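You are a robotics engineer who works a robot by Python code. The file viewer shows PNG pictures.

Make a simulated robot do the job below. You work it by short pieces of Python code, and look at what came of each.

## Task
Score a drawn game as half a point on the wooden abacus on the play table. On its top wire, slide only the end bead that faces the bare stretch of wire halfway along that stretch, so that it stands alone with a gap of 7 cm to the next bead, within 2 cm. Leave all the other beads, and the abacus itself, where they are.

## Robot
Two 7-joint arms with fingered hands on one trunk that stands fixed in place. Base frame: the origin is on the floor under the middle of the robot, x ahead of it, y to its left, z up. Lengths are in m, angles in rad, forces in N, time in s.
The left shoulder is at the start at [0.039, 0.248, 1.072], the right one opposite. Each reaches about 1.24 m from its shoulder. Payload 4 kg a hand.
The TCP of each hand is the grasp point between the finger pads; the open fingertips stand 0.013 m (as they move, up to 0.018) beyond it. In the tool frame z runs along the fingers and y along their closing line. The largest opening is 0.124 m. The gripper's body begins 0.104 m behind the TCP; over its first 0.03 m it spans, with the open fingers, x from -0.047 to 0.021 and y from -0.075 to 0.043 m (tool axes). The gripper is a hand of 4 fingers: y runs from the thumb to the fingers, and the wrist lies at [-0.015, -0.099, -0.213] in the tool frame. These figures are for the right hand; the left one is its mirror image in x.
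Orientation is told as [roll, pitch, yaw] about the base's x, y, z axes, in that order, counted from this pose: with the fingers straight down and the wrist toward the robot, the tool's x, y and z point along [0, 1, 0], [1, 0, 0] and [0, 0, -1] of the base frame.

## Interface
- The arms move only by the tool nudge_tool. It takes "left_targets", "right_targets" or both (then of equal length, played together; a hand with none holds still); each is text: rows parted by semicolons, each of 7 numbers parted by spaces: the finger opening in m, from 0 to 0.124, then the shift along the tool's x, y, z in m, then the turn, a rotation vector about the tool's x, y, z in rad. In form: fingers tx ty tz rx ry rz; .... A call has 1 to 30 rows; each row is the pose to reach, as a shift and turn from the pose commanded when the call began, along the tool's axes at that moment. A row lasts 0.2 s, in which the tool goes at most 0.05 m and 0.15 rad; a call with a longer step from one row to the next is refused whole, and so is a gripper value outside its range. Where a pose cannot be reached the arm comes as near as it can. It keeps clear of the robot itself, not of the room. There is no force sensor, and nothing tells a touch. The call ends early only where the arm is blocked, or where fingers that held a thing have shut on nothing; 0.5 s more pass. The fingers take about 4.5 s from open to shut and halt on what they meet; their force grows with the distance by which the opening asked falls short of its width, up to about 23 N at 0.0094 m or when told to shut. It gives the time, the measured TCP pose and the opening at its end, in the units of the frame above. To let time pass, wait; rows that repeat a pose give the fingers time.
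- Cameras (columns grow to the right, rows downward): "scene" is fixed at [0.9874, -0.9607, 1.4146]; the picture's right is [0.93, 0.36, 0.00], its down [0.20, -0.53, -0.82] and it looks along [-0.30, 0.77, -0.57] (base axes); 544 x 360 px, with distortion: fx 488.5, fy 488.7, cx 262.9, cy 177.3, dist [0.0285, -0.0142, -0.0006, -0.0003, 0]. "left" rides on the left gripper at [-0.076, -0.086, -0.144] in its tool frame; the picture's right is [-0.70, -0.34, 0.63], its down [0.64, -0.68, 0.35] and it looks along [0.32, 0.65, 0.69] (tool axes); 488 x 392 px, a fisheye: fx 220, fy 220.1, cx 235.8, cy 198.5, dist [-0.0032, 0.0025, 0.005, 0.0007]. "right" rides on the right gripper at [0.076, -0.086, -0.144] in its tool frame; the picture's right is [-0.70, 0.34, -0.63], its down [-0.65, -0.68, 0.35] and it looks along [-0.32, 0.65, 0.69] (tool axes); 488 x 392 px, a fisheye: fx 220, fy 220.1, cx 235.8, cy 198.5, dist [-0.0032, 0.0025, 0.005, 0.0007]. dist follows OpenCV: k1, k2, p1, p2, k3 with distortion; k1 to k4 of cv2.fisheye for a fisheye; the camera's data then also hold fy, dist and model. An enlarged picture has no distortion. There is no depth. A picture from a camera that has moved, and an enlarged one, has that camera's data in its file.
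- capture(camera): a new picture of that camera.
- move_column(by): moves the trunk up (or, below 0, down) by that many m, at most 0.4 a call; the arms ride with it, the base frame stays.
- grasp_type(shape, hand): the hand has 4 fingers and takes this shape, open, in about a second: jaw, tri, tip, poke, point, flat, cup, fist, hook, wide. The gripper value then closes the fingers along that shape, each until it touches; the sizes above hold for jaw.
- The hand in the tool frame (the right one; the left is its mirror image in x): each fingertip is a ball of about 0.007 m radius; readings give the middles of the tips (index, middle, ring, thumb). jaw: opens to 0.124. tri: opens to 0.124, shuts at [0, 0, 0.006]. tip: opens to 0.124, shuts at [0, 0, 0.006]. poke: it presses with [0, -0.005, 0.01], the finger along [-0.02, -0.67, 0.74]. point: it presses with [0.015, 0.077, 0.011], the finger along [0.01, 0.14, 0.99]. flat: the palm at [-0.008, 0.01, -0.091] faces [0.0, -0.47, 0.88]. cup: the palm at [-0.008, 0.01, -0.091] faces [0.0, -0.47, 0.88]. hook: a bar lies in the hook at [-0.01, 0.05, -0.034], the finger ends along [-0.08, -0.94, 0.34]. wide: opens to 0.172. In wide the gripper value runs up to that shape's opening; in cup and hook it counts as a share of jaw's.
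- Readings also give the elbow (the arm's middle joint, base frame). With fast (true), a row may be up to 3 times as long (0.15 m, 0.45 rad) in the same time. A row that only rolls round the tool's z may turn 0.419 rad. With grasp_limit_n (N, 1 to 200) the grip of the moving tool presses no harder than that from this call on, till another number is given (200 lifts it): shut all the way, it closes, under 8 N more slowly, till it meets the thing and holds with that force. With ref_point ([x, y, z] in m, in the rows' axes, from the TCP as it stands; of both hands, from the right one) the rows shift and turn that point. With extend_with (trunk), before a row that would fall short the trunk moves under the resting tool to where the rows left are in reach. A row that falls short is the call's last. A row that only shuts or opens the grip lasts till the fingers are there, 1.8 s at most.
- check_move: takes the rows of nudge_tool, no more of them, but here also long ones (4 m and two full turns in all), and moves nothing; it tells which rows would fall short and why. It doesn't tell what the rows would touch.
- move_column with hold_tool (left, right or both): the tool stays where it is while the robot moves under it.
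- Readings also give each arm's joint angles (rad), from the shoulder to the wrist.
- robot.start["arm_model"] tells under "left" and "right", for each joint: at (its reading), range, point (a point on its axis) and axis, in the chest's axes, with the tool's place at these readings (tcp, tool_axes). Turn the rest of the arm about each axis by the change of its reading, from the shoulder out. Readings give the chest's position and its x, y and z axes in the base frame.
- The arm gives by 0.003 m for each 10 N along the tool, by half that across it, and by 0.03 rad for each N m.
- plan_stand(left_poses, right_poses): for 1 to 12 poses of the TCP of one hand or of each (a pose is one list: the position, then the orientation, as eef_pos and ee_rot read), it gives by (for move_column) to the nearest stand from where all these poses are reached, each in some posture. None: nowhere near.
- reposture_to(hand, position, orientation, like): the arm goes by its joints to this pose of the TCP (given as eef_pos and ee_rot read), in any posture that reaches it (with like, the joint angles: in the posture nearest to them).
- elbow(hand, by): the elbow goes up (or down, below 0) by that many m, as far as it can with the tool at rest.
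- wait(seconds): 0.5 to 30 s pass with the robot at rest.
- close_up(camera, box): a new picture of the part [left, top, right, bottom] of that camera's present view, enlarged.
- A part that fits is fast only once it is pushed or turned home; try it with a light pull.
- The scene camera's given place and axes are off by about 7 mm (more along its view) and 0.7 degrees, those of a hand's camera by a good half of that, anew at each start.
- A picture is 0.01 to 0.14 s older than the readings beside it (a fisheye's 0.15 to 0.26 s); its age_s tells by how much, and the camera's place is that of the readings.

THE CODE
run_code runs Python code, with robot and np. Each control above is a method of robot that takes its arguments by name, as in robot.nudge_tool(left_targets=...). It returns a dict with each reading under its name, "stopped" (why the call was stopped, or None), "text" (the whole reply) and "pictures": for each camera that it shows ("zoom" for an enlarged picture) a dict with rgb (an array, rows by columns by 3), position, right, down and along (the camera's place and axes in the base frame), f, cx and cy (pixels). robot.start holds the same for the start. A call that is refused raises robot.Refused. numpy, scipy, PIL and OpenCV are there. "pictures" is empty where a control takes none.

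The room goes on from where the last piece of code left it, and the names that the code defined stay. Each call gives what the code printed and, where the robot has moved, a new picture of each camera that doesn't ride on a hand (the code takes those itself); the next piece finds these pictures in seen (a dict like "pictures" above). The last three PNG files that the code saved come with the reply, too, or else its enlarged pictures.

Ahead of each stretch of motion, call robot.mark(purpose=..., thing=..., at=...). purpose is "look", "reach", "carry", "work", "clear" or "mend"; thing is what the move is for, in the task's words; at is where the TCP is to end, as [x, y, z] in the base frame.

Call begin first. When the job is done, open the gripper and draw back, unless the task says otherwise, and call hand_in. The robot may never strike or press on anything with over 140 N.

Request:
begin()

```text
The code runs in /workdir/runs/start0.
time_s: 0.0
left_eef_pos: [0.6696, -0.0314, 0.9823]
left_ee_rot: [0.002, 0.0, 0.0]
left_gripper_width: 0.1235
left_shape: jaw
left_fingertips: [[-0.0075, 0.0693, 0.0052], [0.0088, 0.0687, 0.0053], [0.0264, 0.0699, 0.0001], [-0.0003, -0.0697, 0.0008]]
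left_joint angles: [1.386, 0.326, -0.948, 1.976, 0.742, -1.997, 1.159]
left_elbow: [0.521, 0.388, 0.9296]
right_eef_pos: [0.6007, -0.599, 1.0329]
right_ee_rot: [0.002, -0.001, 0.001]
right_gripper_width: 0.1238
right_shape: jaw
right_fingertips: [[0.0083, 0.0689, 0.0052], [-0.0097, 0.0689, 0.0046], [-0.0264, 0.0704, -0.0002], [0.0004, -0.0682, 0.0008]]
right_joint angles: [0.318, 1.724, 0.061, 1.958, 1.548, -1.141, 0.431]
right_elbow: [0.0637, -0.761, 1.1562]
trunk travel left (down, up): [-0.234, 0.243]
chest position: [-0.0083, -0.0028, 1.0772]
chest axes: [[0.9908, 0.0005, -0.1353], [-0.0002, 1.0, 0.0024], [0.1353, -0.0024, 0.9908]]
at 0 s; pictures: scene
```

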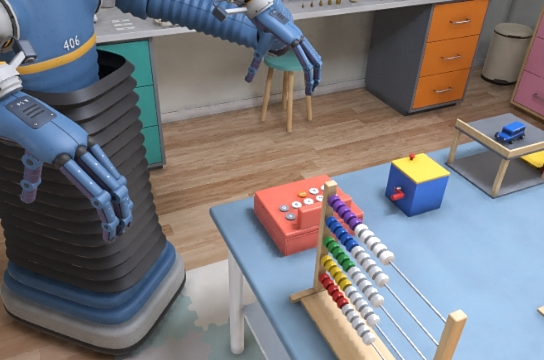

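```python
from PIL import Image
import cv2
print(robot.start.keys())
print(robot.start['arm_model'])
def save(p,n,s=1):
    im=Image.fromarray(p['rgb'])
    if s!=1: im=im.resize((int(im.width*s),int(im.height*s)),Image.LANCZOS)
    im.save(n)
def meta(p): return {k:v for k,v in p.items() if k!='rgb'}
S0=robot.capture(camera='scene')['pictures']['scene'];print(meta(S0))
L0=robot.capture(camera='left')['pictures']['left'];print(meta(L0))
R0=robot.capture(camera='right')['pictures']['right'];print(meta(R0))
Z0=robot.close_up(camera='scene',box=[280,170,490,360])['pictures']['zoom'];print(meta(Z0),Z0['rgb'].shape)
save(L0,'l.png',2);save(R0,'r.png',2);save(Z0,'z.png')
```

```text
dict_keys(['stopped', 'text', 'time_s', 'left_eef_pos', 'left_ee_rot', 'left_gripper_width', 'left_shape', 'left_fingertips', 'left_joint angles', 'left_elbow', 'right_eef_pos', 'right_ee_rot', 'right_gripper_width', 'right_shape', 'right_fingertips', 'right_joint angles', 'right_elbow', 'trunk travel left (down, up)', 'chest position', 'chest axes', 'pictures', 'arm_model'])
{'left': {'at': [1.38509, 0.32655, -0.94824, 1.97589, 0.74176, -1.99683, 1.1589], 'range': [[-1.15192, 2.96706], [-0.40143, 2.56563], [-2.56563, 2.56563], [0.03491, 2.51327], [-2.86234, 2.86234], [-2.00713, 2.00713], [-3.00197, 3.00197]], 'point': [[0.0475, 0.1653, 0.0001], [0.0476, 0.2506, -0.0001], [0.1926, 0.3006, -0.0285], [0.5445, 0.3889, -0.0756], [0.5765, 0.2608, 0.0109], [0.567, -0.0109, 0.1916], [0.6055, -0.011, 0.1523]], 'axis': [[-0.0003, -1.0, 0.0024], [0.1914, 0.0023, 0.9815], [-0.9298, -0.32, 0.1821], [0.0279, -0.5543, -0.8318], [0.0291, 0.8323, -0.5536], [-0.6544, -0.4028, -0.6399], [-0.7, 0.0029, 0.7141]], 'slides': [False, False, False, False, False, False, False], 'tcp': [0.6928, -0.0267, -0.007], 'tool_axes':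 [[0.0002, 1.0, -0.0039], [0.9916, 0.0003, 0.1293], [0.1293, -0.0039, -0.9916]]}, 'right': {'at': [0.31748, 1.72508, 0.06126, 1.95739, 1.54741, -1.14092, 0.43022], 'range': [[-1.15192, 2.96706], [-0.40143, 2.56563], [-2.56563, 2.56563], [0.03491, 2.51327], [-2.86234, 2.86234], [-2.00713, 2.00713], [-3.00197, 3.00197]], 'point': [[0.0474, -0.1602, 0.0009], [0.0474, -0.2455, 0.0011], [0.04, -0.3996, 0.0243], [0.0569, -0.7587, 0.0917], [0.2034, -0.7334, 0.1447], [0.4909, -0.6088, 0.2361], [0.5295, -0.6089, 0.1968]], 'axis': [[-0.0003, -1.0, 0.0024], [-0.9522, -0.0004, -0.3056], [-0.0473, -0.9877, 0.1487], [-0.3597, 0.1558, 0.92], [0.8809, 0.3817, 0.2798], [0.2991, -0.9072, 0.2959], [0.7005, -0.0018, -0.7136]], 'slides': [False, False, False, False, False, False, False], 'tcp': [0.6169, -0.5944, 0.0375], 'tool_axes': [[-0.0016, 1.0, -0.004], [0.9915, 0.0021, 0.13], [0.13, -0.0038, -0.9915]]}}
{'position': array([ 0.9874, -0.9607,  1.4146]), 'right': array([0.9332, 0.3594, 0.    ]), 'down': array([ 0.204 , -0.5296, -0.8233]), 'along': array([-0.2959,  0.7683, -0.5676]), 'f': 488.5, 'cx': 262.9, 'cy': 177.3, 'fy': 488.7, 'dist': array([ 0.0285, -0.0142, -0.0006, -0.0003,  0.    ]), 'model': 'radial', 'age_s': 0.119}
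{'position': array([ 0.5849, -0.1076,  1.1247]), 'right': array([-0.3367, -0.6964, -0.6338]), 'down': array([-0.6808,  0.6451, -0.347 ]), 'along': array([ 0.6504,  0.3147, -0.6913]), 'f': 220.0, 'cx': 235.8, 'cy': 198.5, 'fy': 220.1, 'dist': array([-0.0032,  0.0025,  0.005 ,  0.0007]), 'model': 'fisheye', 'age_s': 0.2}
{'position': array([ 0.5149, -0.5232,  1.1763]), 'right': array([ 0.3378, -0.6952,  0.6344]), 'down': array([-0.679 , -0.6468, -0.3473]), 'along': array([ 0.6519, -0.3134, -0.6906]), 'f': 220.0, 'cx': 235.8, 'cy': 198.5, 'fy': 220.1, 'dist': array([-0.0032,  0.0025,  0.005 ,  0.0007]), 'model': 'fisheye', 'age_s': 0.233}
{'position': array([ 0.9874, -0.9607,  1.4146]), 'right': array([0.9332, 0.3594, 0.    ]), 'down': array([ 0.204 , -0.5296, -0.8233]), 'along': array([-0.2959,  0.7683, -0.5676]), 'f': 924.6, 'cx': 41.9, 'cy': 13.7, 'age_s': 0.119} (358, 544, 3)
at 0 s; pictures: l.png, r.png, z.png
```

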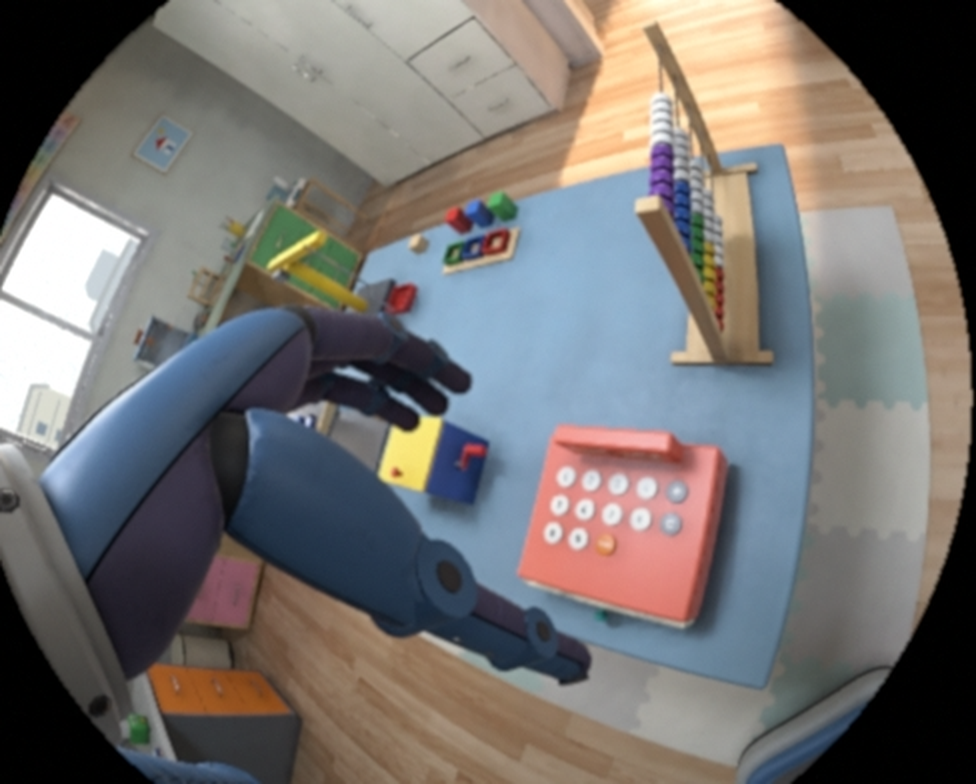

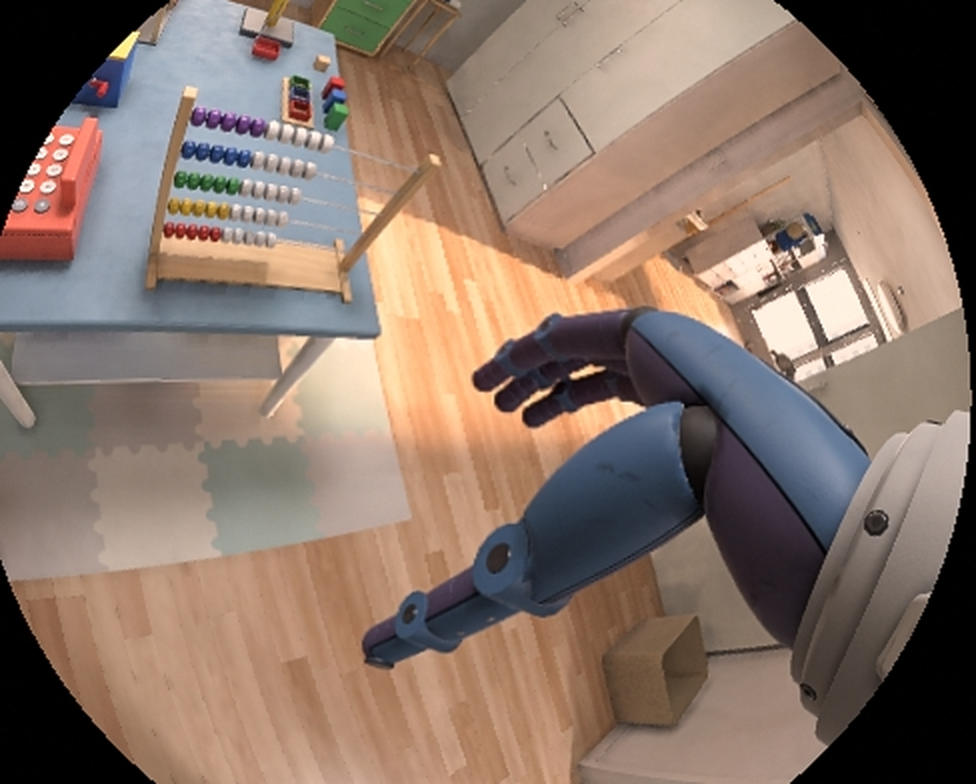

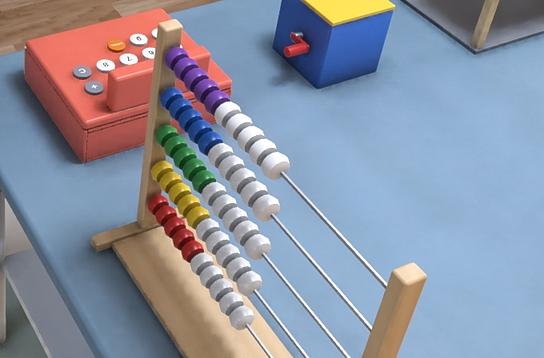

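```python
ZS=robot.close_up(camera='scene',box=[310,170,490,340])['pictures']['zoom'];print(meta(ZS),ZS['rgb'].shape)
ZL=robot.close_up(camera='left',box=[290,0,400,120])['pictures']['zoom'];print(meta(ZL),ZL['rgb'].shape)
ZR=robot.close_up(camera='right',box=[80,30,230,110])['pictures']['zoom'];print(meta(ZR),ZR['rgb'].shape)
save(ZS,'zs.png',2);save(ZL,'zl.png',2);save(ZR,'zr.png',2)
```

```text
{'position': array([ 0.9874, -0.9607,  1.4146]), 'right': array([0.9332, 0.3594, 0.    ]), 'down': array([ 0.204 , -0.5296, -0.8233]), 'along': array([-0.2959,  0.7683, -0.5676]), 'f': 1033.0, 'cx': -16.7, 'cy': 15.3, 'age_s': 0.119} (358, 544, 3)
{'position': array([ 0.5849, -0.1076,  1.1247]), 'right': array([-0.3367, -0.6964, -0.6338]), 'down': array([-0.6808,  0.6451, -0.347 ]), 'along': array([ 0.6504,  0.3147, -0.6913]), 'f': 259.4, 'cx': -68.5, 'cy': 556.2, 'age_s': 0.2} (488, 488, 3)
{'position': array([ 0.5149, -0.5232,  1.1763]), 'right': array([ 0.3378, -0.6952,  0.6344]), 'down': array([-0.679 , -0.6468, -0.3473]), 'along': array([ 0.6519, -0.3134, -0.6906]), 'f': 436.3, 'cx': 500.0, 'cy': 607.1, 'age_s': 0.233} (488, 488, 3)
at 0 s; pictures: zs.png, zl.png, zr.png
```

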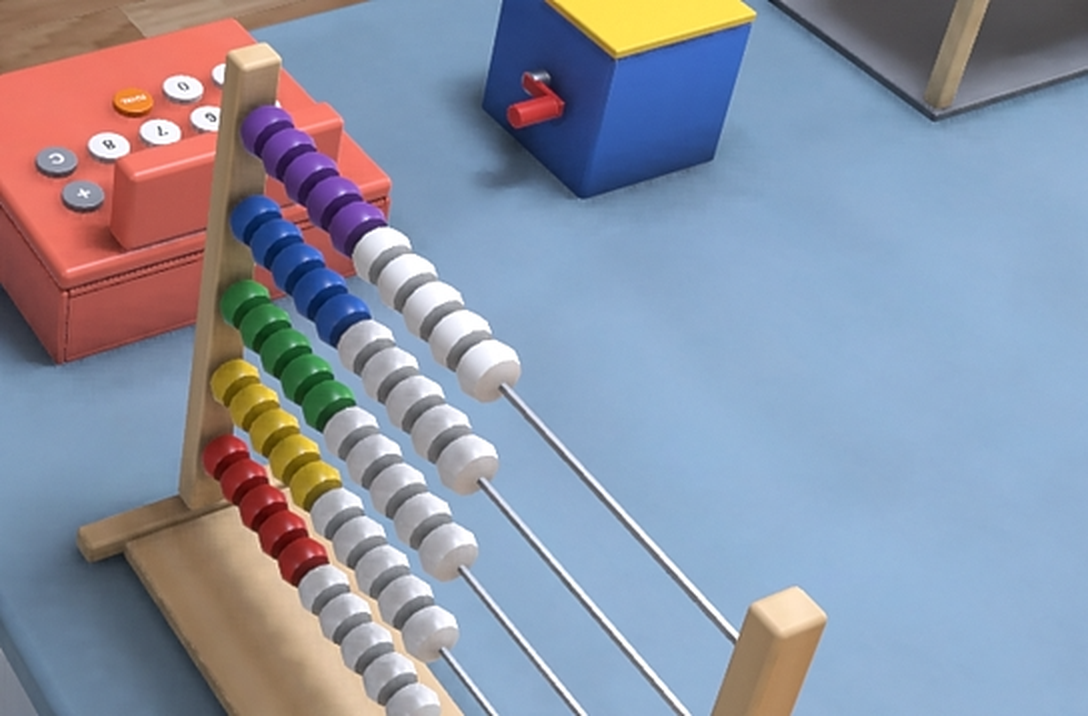

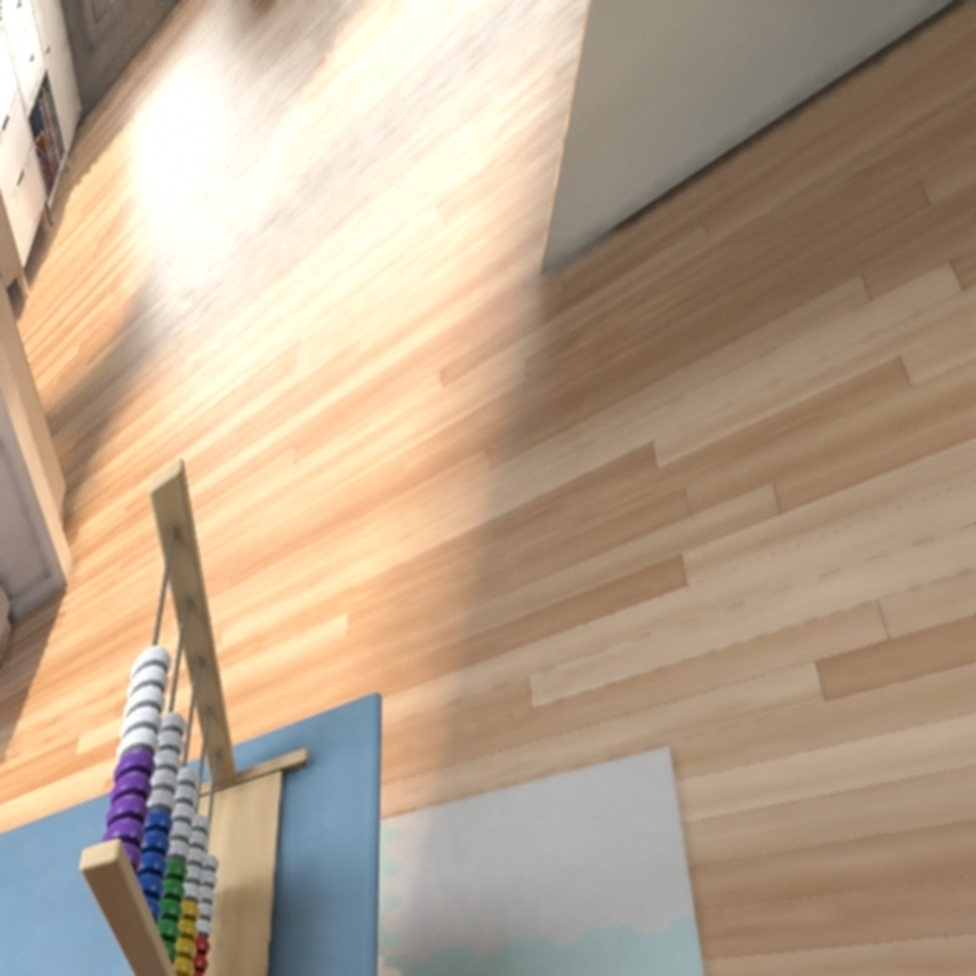

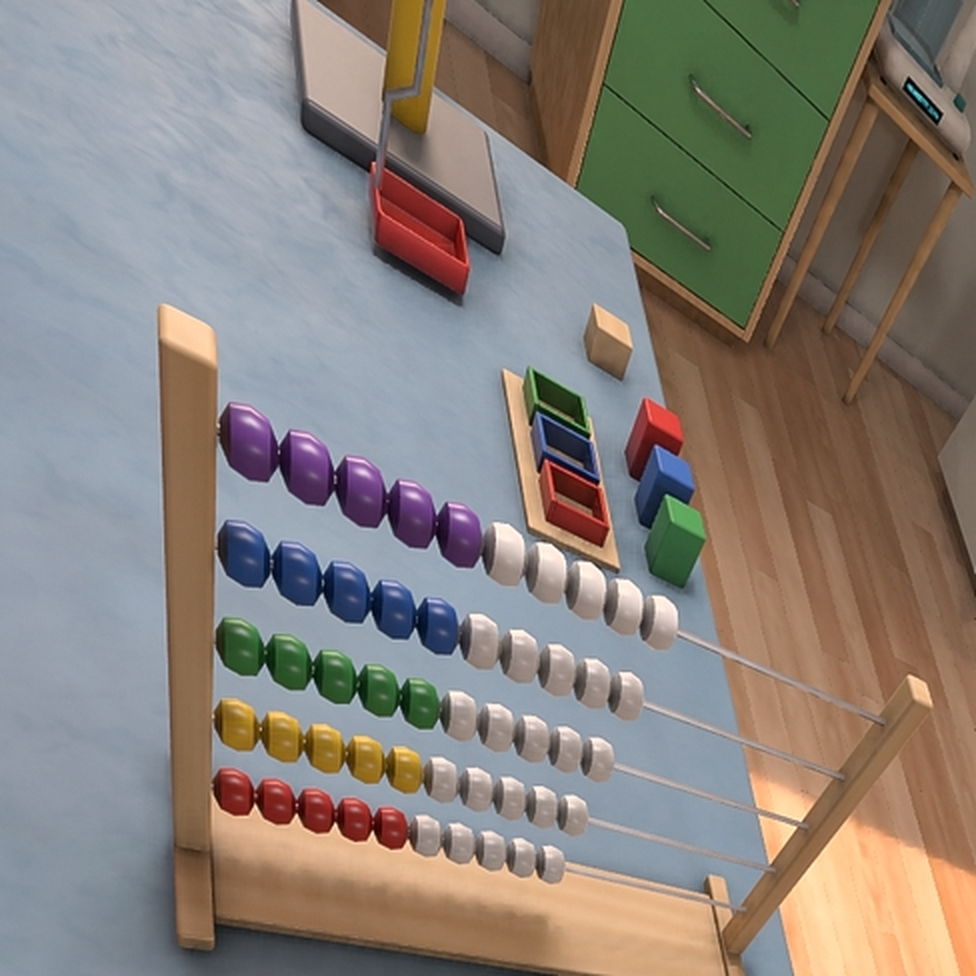

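```python
def ray(p,u,v):
    if p.get('model')=='fisheye':
        K=np.array([[p['f'],0,p['cx']],[0,p['fy'],p['cy']],[0,0,1]])
        x,y=cv2.fisheye.undistortPoints(np.array([[[u,v]]],float),K,np.array(p['dist'],float))[0,0]
    elif p.get('model')=='radial':
        K=np.array([[p['f'],0,p['cx']],[0,p['fy'],p['cy']],[0,0,1]])
        x,y=cv2.undistortPoints(np.array([[[u,v]]],float),K,np.array(p['dist'],float))[0,0]
    else:
        x=(u-p['cx'])/p['f'];y=(v-p['cy'])/p['f']
    d=x*p['right']+y*p['down']+p['along']
    return np.array(p['position'],float),d/np.linalg.norm(d)
def ray2(p,u,v,s=2): return ray(p,(u+.5)/s-.5,(v+.5)/s-.5)
def tri(rays):
    A=np.zeros((3,3));b=np.zeros(3)
    for o,d in rays:
        M=np.eye(3)-np.outer(d,d);A+=M;b+=M@o
    X=np.linalg.solve(A,b)
    return X,[round(float(np.linalg.norm(np.cross(X-o,d))),4) for o,d in rays]
def proj(p,X):
    X=np.atleast_2d(X)-p['position']
    c=np.linalg.solve(np.array([p['right'],p['down'],p['along']]).T,X.T).T
    if p.get('model')=='fisheye':
        K=np.array([[p['f'],0,p['cx']],[0,p['fy'],p['cy']],[0,0,1]])
        return cv2.fisheye.projectPoints(c[None],np.zeros(3),np.zeros(3),K,np.array(p['dist'],float))[0][0]
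    if p.get('model')=='radial':
        K=np.array([[p['f'],0,p['cx']],[0,p['fy'],p['cy']],[0,0,1]])
        return cv2.projectPoints(c,np.zeros(3),np.zeros(3),K,np.array(p['dist'],float))[0][:,0]
    return np.c_[p['cx']+p['f']*c[:,0]/c[:,2],p['cy']+p['f']*c[:,1]/c[:,2]]
np.set_printoptions(precision=4,suppress=True)
pts={'postA':[(254,56),(102,855),(188,333)],'postB':[(787,611),(168,476),(918,693)],
'bead10':[(489,370),(152,662),(660,622)],'bead1':[(267,131),None,(248,441)],'bead6':[(382,255),(138,743),(505,554)],'bead5':[(358,228),(134,767),(460,534)],
'wireB':[None,(174,535),(884,722)],'b2_10':[(467,463),(171,724),(627,696)],'b3_10':[(448,551),(186,777),(598,759)],'b4_10':[(430,632),(198,826),(573,815)]}
for k,v in pts.items():
    rs=[ray2(p,*q) for p,q in zip([ZS,ZL,ZR],v) if q]
    print(k,*tri(rs))
    if len(rs)==3: print('     ',tri(rs[1:])[0],tri([rs[0],rs[2]])[0],tri(rs[:2])[0])
ZS2=robot.close_up(camera='scene',box=[345,225,435,285])['pictures']['zoom']
ZR2=robot.close_up(camera='right',box=[135,45,185,95])['pictures']['zoom']
ZL2=robot.close_up(camera='left',box=[310,30,350,70])['pictures']['zoom']
save(ZS2,'zs.png',2);save(ZL2,'zl.png',2);save(ZR2,'zr.png',2)
```

```text
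postA [ 0.8378 -0.2083  0.8799] [0.0022, 0.002, 0.0027]
      [ 0.8411 -0.2074  0.8778] [ 0.8366 -0.213   0.8833] [ 0.8362 -0.2067  0.8793]
postB [ 1.0769 -0.4475  0.8792] [0.002, 0.0021, 0.0005]
      [ 1.0778 -0.4469  0.8796] [ 1.0762 -0.4477  0.8785] [ 1.0771 -0.4479  0.8795]
bead10 [ 0.9678 -0.3399  0.8524] [0.0027, 0.0028, 0.0002]
      [ 0.97   -0.3393  0.8522] [ 0.9663 -0.3411  0.8523] [ 0.9678 -0.34    0.8525]
bead1 [ 0.8483 -0.2257  0.8537] [0.0006, 0.0006]
bead6 [ 0.9155 -0.2878  0.8525] [0.0028, 0.0031, 0.0005]
      [ 0.9186 -0.287   0.8515] [ 0.9136 -0.2899  0.853 ] [ 0.9153 -0.2874  0.8527]
bead5 [ 0.9026 -0.2741  0.8519] [0.0027, 0.0028, 0.001]
      [ 0.9061 -0.2733  0.8503] [ 0.9007 -0.2769  0.8533] [ 0.902  -0.2733  0.8519]
wireB [ 1.076  -0.4412  0.8472] [0.0007, 0.0007]
b2_10 [ 0.9664 -0.3408  0.8016] [0.0027, 0.0025, 0.0003]
      [ 0.9683 -0.34    0.8015] [ 0.965  -0.3418  0.8016] [ 0.9665 -0.341   0.8015]
b3_10 [ 0.9658 -0.3411  0.7504] [0.0032, 0.0022, 0.0011]
      [ 0.967 -0.34   0.751] [ 0.9646 -0.342   0.7505] [ 0.9659 -0.3416  0.7498]
b4_10 [ 0.9653 -0.3402  0.6974] [0.0033, 0.0017, 0.0022]
      [ 0.9676 -0.3393  0.6969] [ 0.9638 -0.3424  0.6998] [ 0.9646 -0.3401  0.696 ]
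at 0 s; pictures: zs.png, zl.png, zr.png
```

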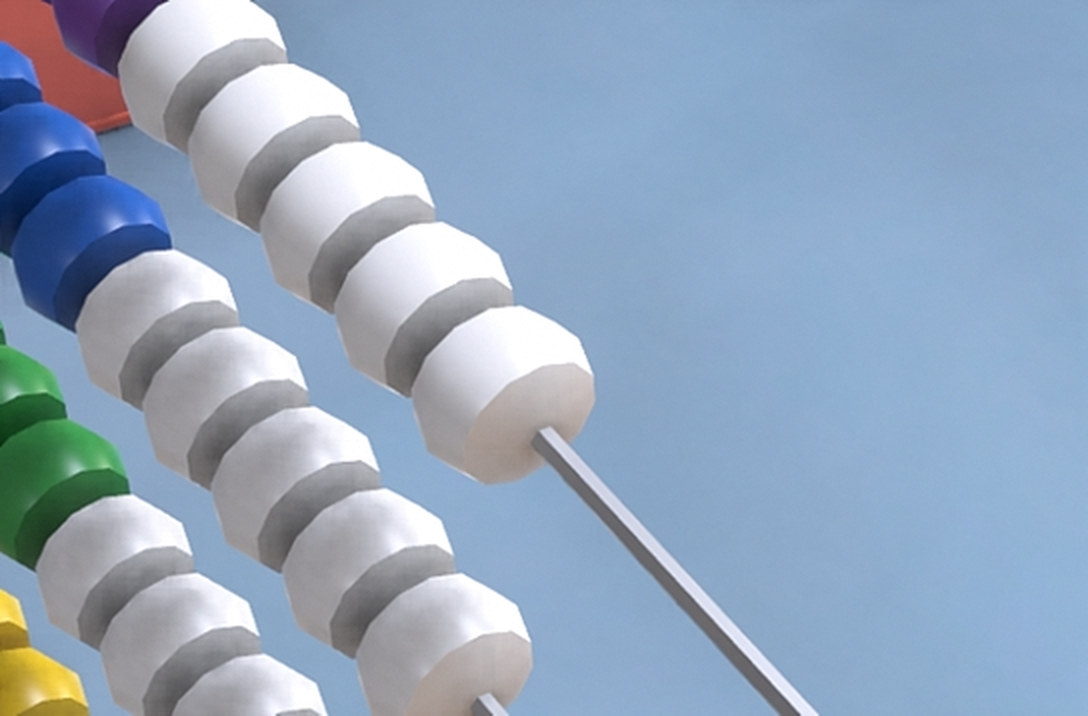

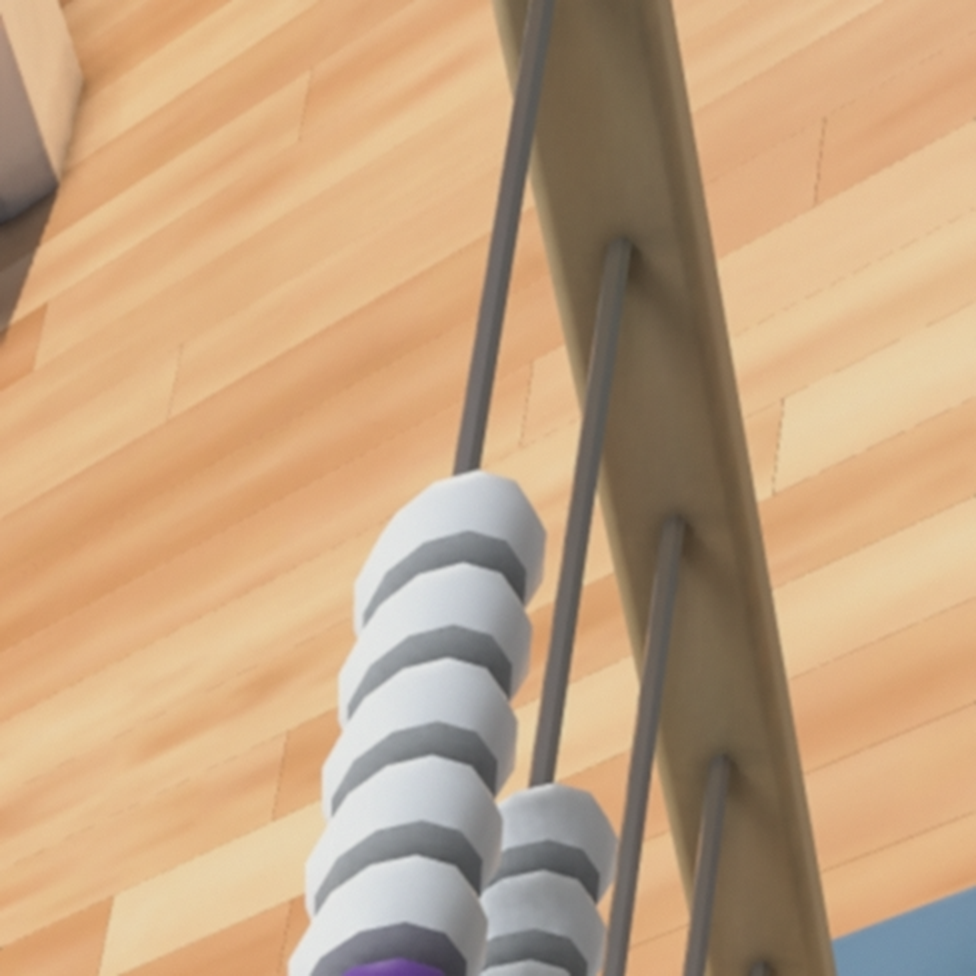

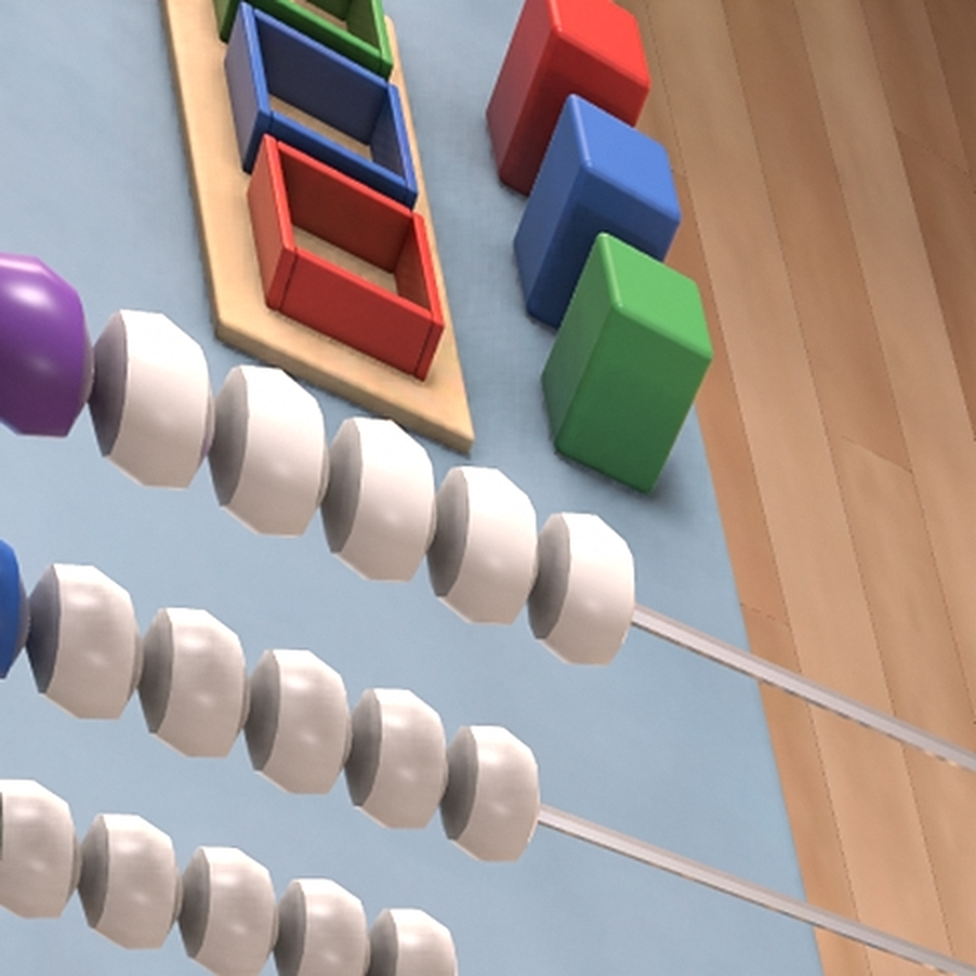

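```python
from scipy.spatial.transform import Rotation as Rot
R00=np.array([[0,1,0],[1,0,0],[0,0,-1.]]).T
def Rof(rpy): return Rot.from_euler('xyz',rpy).as_matrix()@R00
def rows(p0,R0_,poses):
    out=[]
    for g,p,R in poses:
        t=R0_.T@(np.array(p)-p0); r=Rot.from_matrix(R0_.T@R).as_rotvec()
        out.append(' '.join(f'{x:.5f}' for x in [g,*t,*r]))
    return '; '.join(out)
B=np.array([0.9678,-0.3399,0.8524]); w=np.array([1,-1,0])/2**.5
p0=np.array(robot.start['right_eef_pos']);Ra=Rof(robot.start['right_ee_rot'])
Rg=Rof([0,0,np.pi/4])
pre=B+[0,0,0.055]
def sm(t): return t*t*(3-2*t)
N=16;poses=[]
for i in range(1,N+1):
    s=sm(i/N)
    c=pre+[-0.03,-0.02,0.10]
    p=(1-s)**2*p0+2*s*(1-s)*(0.6*c+0.4*(p0+pre)/2+[0,0,0.01])+s*s*pre
    poses.append((0.124+(0.05-0.124)*i/N,p,Rof([0,0,np.pi/4*s])))
print([round(np.linalg.norm(b[1]-a[1]),3) for a,b in zip(poses,poses[1:])])
print(np.array([p[1] for p in poses]))
print(robot.check_move(right_targets=rows(p0,Ra,poses+[(0.05,B+[0,0,.006],Rg),(0.05,B+[0,0,.006]+0.07*w,Rg),(0.05,B+[0,0,.12]+0.07*w,Rg)]))['text'])
```

```text
[np.float64(0.021), np.float64(0.032), np.float64(0.04), np.float64(0.045), np.float64(0.047), np.float64(0.047), np.float64(0.045), np.float64(0.042), np.float64(0.037), np.float64(0.032), np.float64(0.027), np.float64(0.021), np.float64(0.015), np.float64(0.01), np.float64(0.003)]
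[[ 0.6069 -0.5946  1.0322]
 [ 0.6241 -0.5825  1.0302]
 [ 0.65   -0.5641  1.0267]
 [ 0.6824 -0.5412  1.0218]
 [ 0.7187 -0.5155  1.0153]
 [ 0.7567 -0.4886  1.0072]
 [ 0.7945 -0.4619  0.9975]
 [ 0.8303 -0.4366  0.9863]
 [ 0.8629 -0.4136  0.9741]
 [ 0.8915 -0.3934  0.9611]
 [ 0.9155 -0.3766  0.948 ]
 [ 0.9347 -0.3631  0.9355]
 [ 0.9494 -0.3528  0.9244]
 [ 0.9596 -0.3456  0.9155]
 [ 0.9657 -0.3414  0.9095]
 [ 0.9678 -0.3399  0.9074]]
right hand would fall short: row 18, 19 (row 18: joint 1, 2 at its end (1 is at the shoulder); short by 0.015 m and 0.0 rad; another posture of the arm reaches the last pose; with extend_with the robot looks for a place from which the rows are in reach)
right fingertips at the last pose, as now bent (base frame): [[1.063, -0.333, 0.966], [1.075, -0.345, 0.966], [1.088, -0.356, 0.971], [0.971, -0.436, 0.97]]
at 0 s; pictures: scene
```

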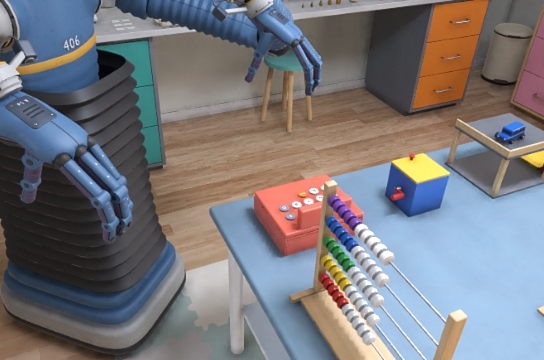

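```python
from scipy.spatial.transform import Slerp
def plan(tilt,lean=0,h=0.055,N=16):
    Rg=Rof([0,0,np.pi/4])@Rot.from_rotvec([tilt,0,0]).as_matrix()@Rot.from_rotvec([0,lean,0]).as_matrix()
    G=B-0.006*Rg[:,2]
    pre=B-h*Rg[:,2]
    sl=Slerp([0,1],Rot.from_matrix([Ra,Rg]))
    poses=[]
    for i in range(1,N+1):
        s=sm(i/N)
        c=0.35*p0+0.65*pre; c[2]=1.0
        p=(1-s)**2*p0+2*s*(1-s)*c+s*s*pre
        poses.append((0.124+(0.05-0.124)*i/N,p,sl(s).as_matrix()))
    return Rg,G,poses
for tilt in [0,-0.2,-0.35,-0.5,0.2]:
  for lean in [0,-0.2,0.2]:
    Rg,G,poses=plan(tilt,lean)
    r=robot.check_move(right_targets=rows(p0,Ra,poses+[(0.05,G,Rg),(0.05,G+0.04*w,Rg),(0.05,G+0.08*w,Rg),(0.05,G+0.08*w-0.1*Rg[:,2],Rg)]))
    print(tilt,lean,Rg[:,2],r['text'].split('\n')[0])
```

```text
0 0 [ 0.  0. -1.] right hand would fall short: row 19, 20 (row 19: joint 1, 2 at its end (1 is at the shoulder); short by 0.026 m and 0.0 rad; another posture of the arm reaches the last pose; with extend_with the robot looks for a place from which the rows are in reach)
0 -0.2 [ 0.1405 -0.1405 -0.9801] every row is in reach
0 0.2 [-0.1405  0.1405 -0.9801] right hand would fall short: row 18, 19, 20 (row 18: joint 1, 2 at its end (1 is at the shoulder); short by 0.031 m and 0.0 rad; the last pose is in reach with the trunk moved by -0.15 m; with extend_with the robot looks for a place from which the rows are in reach)
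-0.2 0 [ 0.1405  0.1405 -0.9801] right hand would fall short: row 19 (row 19: joint 1, 5 at its end (1 is at the shoulder); short by 0.006 m and 0.0 rad; another posture of the arm reaches the last pose; with extend_with the robot looks for a place from which the rows are in reach)
-0.2 -0.2 [ 0.2782 -0.0028 -0.9605] every row is in reach
-0.2 0.2 [-0.0028  0.2782 -0.9605] right hand would fall short: row 18, 19, 20 (row 18: joint 1, 5 at its end (1 is at the shoulder); short by 0.035 m and 0.0 rad; another posture of the arm reaches the last pose; with extend_with the robot looks for a place from which the rows are in reach)
-0.35 0 [ 0.2425  0.2425 -0.9394] right hand would fall short: row 18, 19 (row 18: joint 1, 5 at its end (1 is at the shoulder); short by 0.01 m and 0.0 rad; another posture of the arm reaches the last pose; with extend_with the robot looks for a place from which the rows are in reach)
-0.35 -0.2 [ 0.3781  0.0972 -0.9206] every row is in reach
-0.35 0.2 [ 0.0972  0.3781 -0.9206] right hand would fall short: row 17, 18, 19, 20 (row 17: joint 1, 5 at its end (1 is at the shoulder); short by 0.051 m and 0.017 rad; another posture of the arm reaches the last pose; with extend_with the robot looks for a place from which the rows are in reach)
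-0.5 0 [ 0.339   0.339  -0.8776] right hand would fall short: row 17, 18, 19, 20 (row 17: joint 1, 5 at its end (1 is at the shoulder); short by 0.045 m and 0.0 rad; another posture of the arm reaches the last pose; with extend_with the robot looks for a place from which the rows are in reach)
-0.5 -0.2 [ 0.4727  0.1918 -0.8601] right hand would fall short: row 18, 19, 20 (row 18: joint 1, 5 at its end (1 is at the shoulder); short by 0.031 m and 0.0 rad; another posture of the arm reaches the last pose; with extend_with the robot looks for a place from which the rows are in reach)
-0.5 0.2 [ 0.1918  0.4727 -0.8601] right hand would fall short: row 14, 15, 16, 17, 18, 19, 20 (row 14: joint 1, 5 at its end (1 is at the shoulder); short by 0.016 m and 0.052 rad; another posture of the arm reaches the last pose; with extend_with the robot looks for a place from which the rows are in reach)
0.2 0 [-0.1405 -0.1405 -0.9801] right hand would fall short: row 16, 17, 18, 19, 20 (row 16: joint 1, 2 at its end (1 is at the shoulder); short by 0.006 m and 0.017 rad; another posture of the arm reaches the last pose; with extend_with the robot looks for a place from which the rows are in reach)
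0.2 -0.2 [ 0.0028 -0.2782 -0.9605] right hand would fall short: row 19, 20 (row 19: joint 1, 2 at its end (1 is at the shoulder); short by 0.041 m and 0.0 rad; another posture of the arm reaches the last pose; with extend_with the robot looks for a place from which the rows are in reach)
0.2 0.2 [-0.2782  0.0028 -0.9605] right hand would fall short: row 14, 15, 16, 17, 18, 19, 20 (row 14: joint 1, 2 at its end (1 is at the shoulder); short by 0.014 m and 0.035 rad; no clear posture reaches the last pose from here; with extend_with the robot looks for a place from which the rows are in reach)
at 0 s; pictures: scene
```

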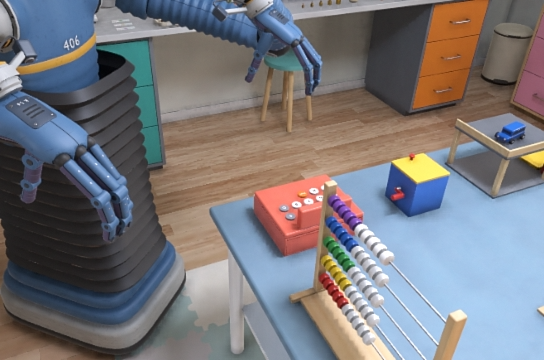

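```python
for tilt,lean in [(-0.1,-0.2),(-0.15,-0.25),(-0.2,-0.2),(-0.2,-0.3),(-0.1,-0.3)]:
    Rg,G,poses=plan(tilt,lean)
    r=robot.check_move(right_targets=rows(p0,Ra,poses+[(0.05,G+d*w,Rg) for d in np.arange(0,0.17,0.02)]))
    print(tilt,lean,Rg[:,2],r['text'].split('\n')[0])
Rg,G,poses=plan(-0.15,-0.25)
print([round(float(np.linalg.norm(b[1]-a[1])),3) for a,b in zip(poses,poses[1:])])
print(np.array([p[1] for p in poses]))
```

```text
-0.1 -0.2 [ 0.2097 -0.0713 -0.9752] right hand would fall short: row 24, 25 (row 24: joint 1, 2 at its end (1 is at the shoulder); short by 0.021 m and 0.0 rad; another posture of the arm reaches the last pose; with extend_with the robot looks for a place from which the rows are in reach)
-0.15 -0.25 [ 0.2773 -0.0726 -0.958 ] right hand would fall short: row 25 (row 25: joint 1, 2 at its end (1 is at the shoulder); short by 0.021 m and 0.0 rad; another posture of the arm reaches the last pose; with extend_with the robot looks for a place from which the rows are in reach)
-0.2 -0.2 [ 0.2782 -0.0028 -0.9605] right hand would fall short: row 24, 25 (row 24: joint 1, 2, 5 at its end (1 is at the shoulder); short by 0.01 m and 0.0 rad; another posture of the arm reaches the last pose; with extend_with the robot looks for a place from which the rows are in reach)
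-0.2 -0.3 [ 0.3432 -0.0748 -0.9363] right hand would fall short: row 25 (row 25: joint 1, 2, 5 at its end (1 is at the shoulder); short by 0.006 m and 0.0 rad; another posture of the arm reaches the last pose; with extend_with the robot looks for a place from which the rows are in reach)
-0.1 -0.3 [ 0.2764 -0.1415 -0.9506] right hand would fall short: row 25 (row 25: joint 1, 2 at its end (1 is at the shoulder); short by 0.021 m and 0.0 rad; another posture of the arm reaches the last pose; with extend_with the robot looks for a place from which the rows are in reach)
[0.018, 0.028, 0.035, 0.04, 0.043, 0.044, 0.044, 0.042, 0.039, 0.035, 0.03, 0.024, 0.018, 0.012, 0.004]
[[ 0.6058 -0.5952  1.0322]
 [ 0.6202 -0.5844  1.03  ]
 [ 0.642  -0.5681  1.0263]
 [ 0.6696 -0.5475  1.0211]
 [ 0.7011 -0.5239  1.0143]
 [ 0.7349 -0.4987  1.0059]
 [ 0.7693 -0.4729  0.9959]
 [ 0.803  -0.4477  0.9845]
 [ 0.8349 -0.4239  0.972 ]
 [ 0.8641 -0.4021  0.9589]
 [ 0.8897 -0.3829  0.9458]
 [ 0.9115 -0.3666  0.9332]
 [ 0.9289 -0.3536  0.9221]
 [ 0.9418 -0.344   0.9131]
 [ 0.9498 -0.338   0.9072]
 [ 0.9525 -0.3359  0.9051]]
at 0 s; pictures: scene
```

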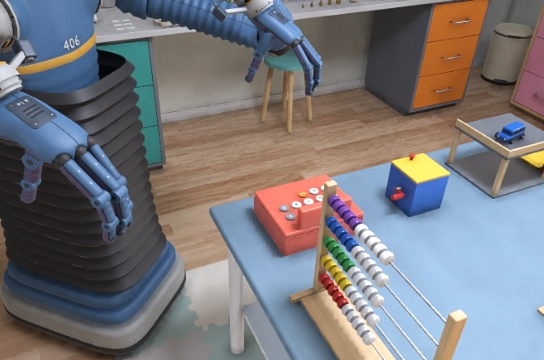

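```python
Rg,G,poses=plan(-0.15,-0.22,h=0.05)
robot.mark(purpose='reach',thing='end bead on the top wire of the abacus',at=[float(x) for x in G])
r=robot.grasp_type(shape='tip',hand='right');print(r['text'])
r=robot.nudge_tool(right_targets=rows(p0,Ra,poses));print(r['text'])
pc,Rc=poses[-1][1],poses[-1][2]
print(pc,Rot.from_matrix(Rc@R00.T).as_euler('xyz'))
r1=r
R1=robot.capture(camera='right')['pictures']['right'];save(R1,'r.png',2)
print(proj(R1,B))
u,v=proj(R1,B)[0]
ZR3=robot.close_up(camera='right',box=[int(u-45),int(v-50),int(u+55),int(v+50)])['pictures']['zoom'];save(ZR3,'zr.png',2)
ZS3=robot.close_up(camera='scene',box=[320,190,455,280])['pictures']['zoom'];save(ZS3,'zs.png',2)
```

```text
time_s: 0.9
left_eef_pos: [0.67, -0.0312, 0.9821]
left_ee_rot: [0.002, 0.0, 0.0]
left_gripper_width: 0.1235
left_shape: jaw
left_fingertips: [[-0.0075, 0.0693, 0.0052], [0.0088, 0.0687, 0.0053], [0.0264, 0.0699, 0.0001], [-0.0003, -0.0697, 0.0008]]
left_joint angles: [1.386, 0.326, -0.949, 1.977, 0.74, -1.997, 1.159]
left_elbow: [0.5203, 0.3874, 0.9302]
right_eef_pos: [0.6007, -0.5987, 1.0325]
right_ee_rot: [0.002, -0.003, 0.003]
right_gripper_width: 0.1232
right_shape: tip
right_fingertips: [[0.0006, 0.069, 0.005], [-0.0079, -0.007, -0.0542], [-0.0241, -0.0117, -0.0644], [0.0004, -0.0682, 0.0008]]
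right_joint angles: [0.328, 1.716, 0.058, 1.96, 1.541, -1.148, 0.429]
right_elbow: [0.0628, -0.7632, 1.155]
trunk travel left (down, up): [-0.234, 0.243]
chest position: [-0.0076, -0.0027, 1.0782]
chest axes: [[0.9908, 0.0003, -0.1353], [0.0, 1.0, 0.0024], [0.1353, -0.0024, 0.9908]]
time_s: 5.2
left_eef_pos: [0.671, -0.0308, 0.9821]
left_ee_rot: [0.002, 0.0, 0.0]
left_gripper_width: 0.1235
left_shape: jaw
left_fingertips: [[-0.0075, 0.0693, 0.0052], [0.0088, 0.0687, 0.0053], [0.0264, 0.0699, 0.0001], [-0.0003, -0.0697, 0.0008]]
left_joint angles: [1.386, 0.325, -0.949, 1.979, 0.74, -2.0, 1.161]
left_elbow: [0.5208, 0.3831, 0.9309]
right_eef_pos: [0.958, -0.3357, 0.899]
right_ee_rot: [-0.219, -0.144, 0.786]
right_gripper_width: 0.0509
right_shape: tip
right_fingertips: [[0.0001, 0.032, 0.0051], [-0.0093, -0.007, -0.0572], [-0.025, -0.0109, -0.0672], [0.0009, -0.0337, 0.0064]]
right_joint angles: [-1.035, 2.393, 0.937, 1.354, 2.065, -0.492, -0.466]
right_elbow: [0.4201, -0.581, 1.2054]
right joints allow a turn about the tool's z of: [0.175, -1.047]
trunk travel left (down, up): [-0.234, 0.243]
chest position: [-0.0051, -0.0011, 1.0777]
chest axes: [[0.9906, 0.0002, -0.1368], [0.0, 1.0, 0.0014], [0.1368, -0.0014, 0.9906]]
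[ 0.9549 -0.3373  0.9006] [-0.22   -0.15    0.7854]
[[195.4885 256.3954]]
at 5 s; pictures: scene, r.png, zr.png, zs.png
```

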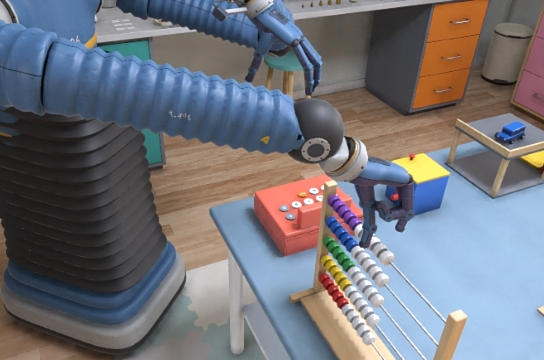

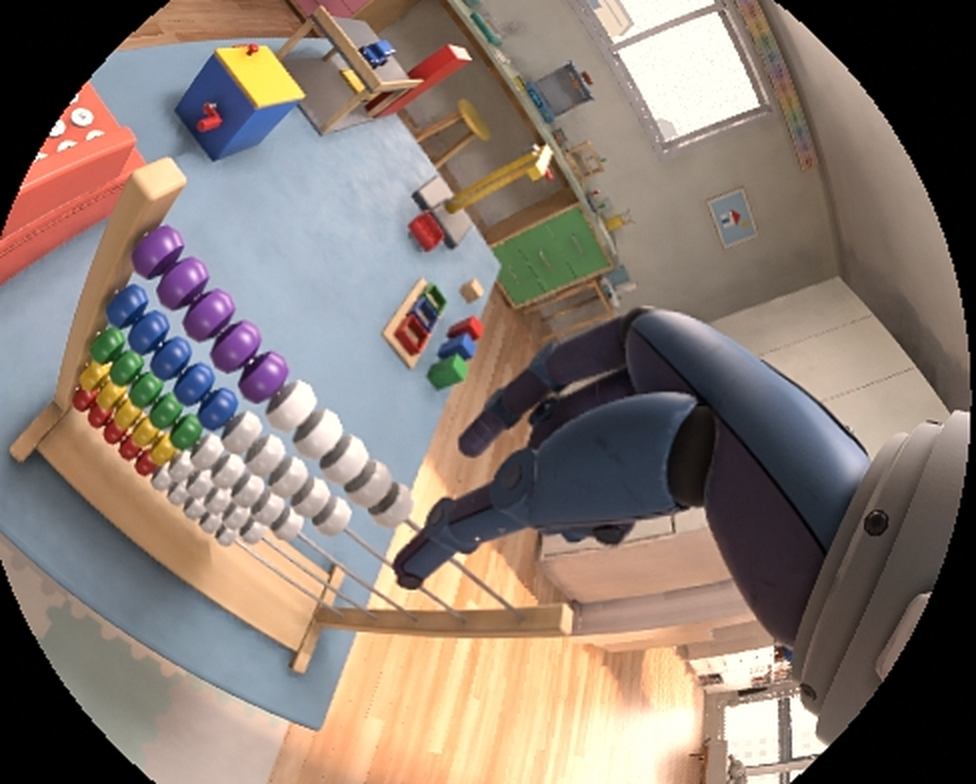

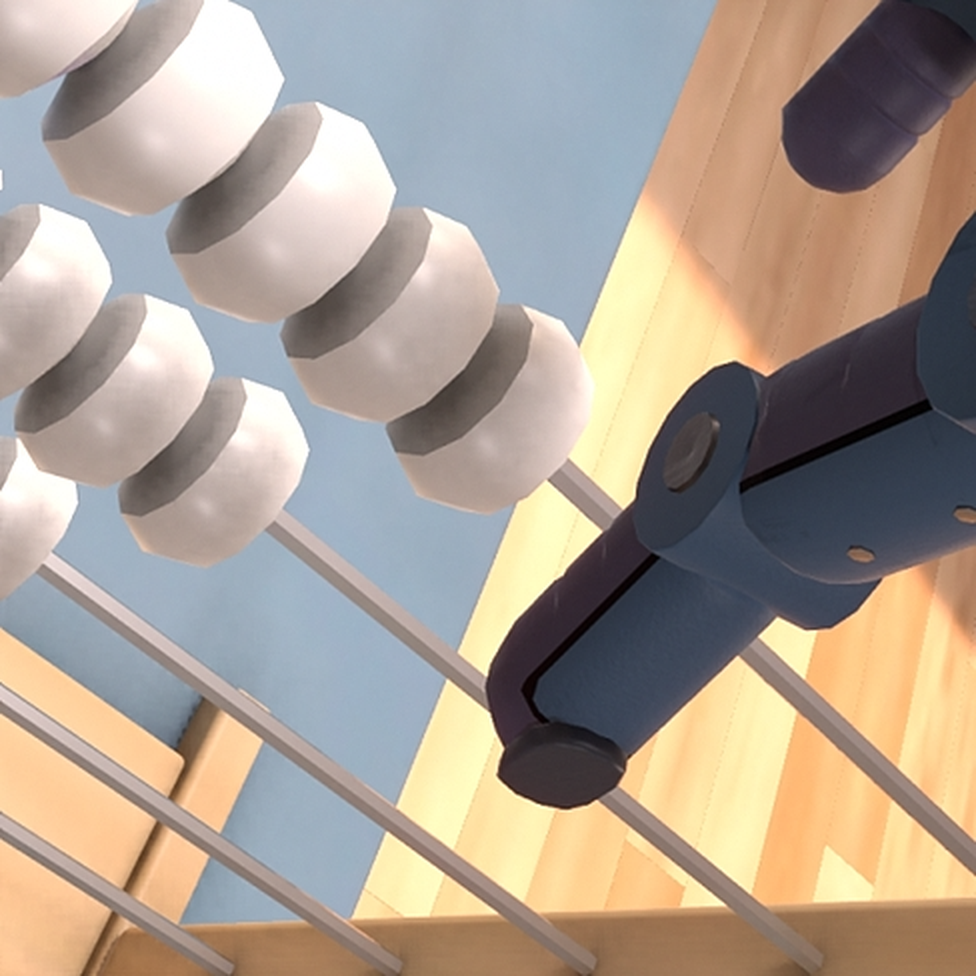

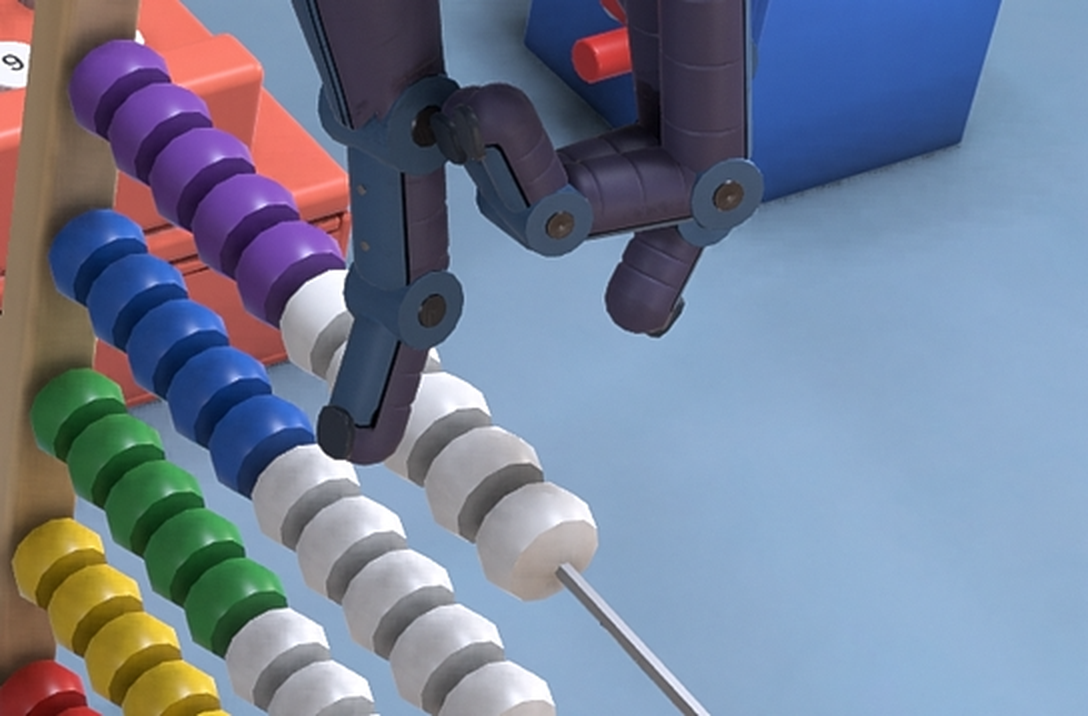

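```python
pm=np.array(r1['right_eef_pos']);Rm=Rof(r1['right_ee_rot'])
tips=np.array([[0.0003,0.0325,0.0051],[0.0005,-0.033,0.0062]])@Rm.T+pm
def p2(p,X,s=2): return (proj(p,X)+.5)*s-.5
print(tips)
print('S',p2(ZS3,tips),p2(ZS3,B));print('R',p2(ZR3,tips),p2(ZR3,B))
L1=robot.capture(camera='left')['pictures']['left']
u,v=proj(L1,B)[0];print(u,v)
ZL3=robot.close_up(camera='left',box=[int(u-40),int(v-30),int(u+25),int(v+35)])['pictures']['zoom']
print('L',p2(ZL3,tips),p2(ZL3,B))
def ov(p,name,Xs,rads):
    im=cv2.resize(p['rgb'],None,fx=2,fy=2,interpolation=cv2.INTER_CUBIC)
    for X,rad in zip(Xs,rads):
        d=X-p['position'];d/=np.linalg.norm(d);a=np.cross(d,[0,0,1]);a/=np.linalg.norm(a);b=np.cross(d,a)
        c=p2(p,np.array([X+rad*(np.cos(t)*a+np.sin(t)*b) for t in np.linspace(0,6.283,40)]))
        cv2.polylines(im,[np.round(c).astype(np.int32)],True,(0,255,0),1)
    Image.fromarray(im).save(name)
for p,n in [(ZS3,'zs.png'),(ZR3,'zr.png'),(ZL3,'zl.png')]: ov(p,n,[tips[0],tips[1],B],[.007,.007,.012])
```

```text
[[ 0.9818 -0.313   0.8987]
 [ 0.9362 -0.3588  0.8882]]
S [[672.8046 295.4508]
 [398.8443 421.8989]] [[548.5841 531.232 ]]
R [[829.3351 105.5683]
 [567.7747 660.5948]] [[488.538  438.8003]]
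332.25696717160247 50.255827326929165
L [[302.3643 449.6592]
 [643.1987 308.0926]] [[496.8768 539.7287]]
at 5 s; pictures: zs.png, zr.png, zl.png
```

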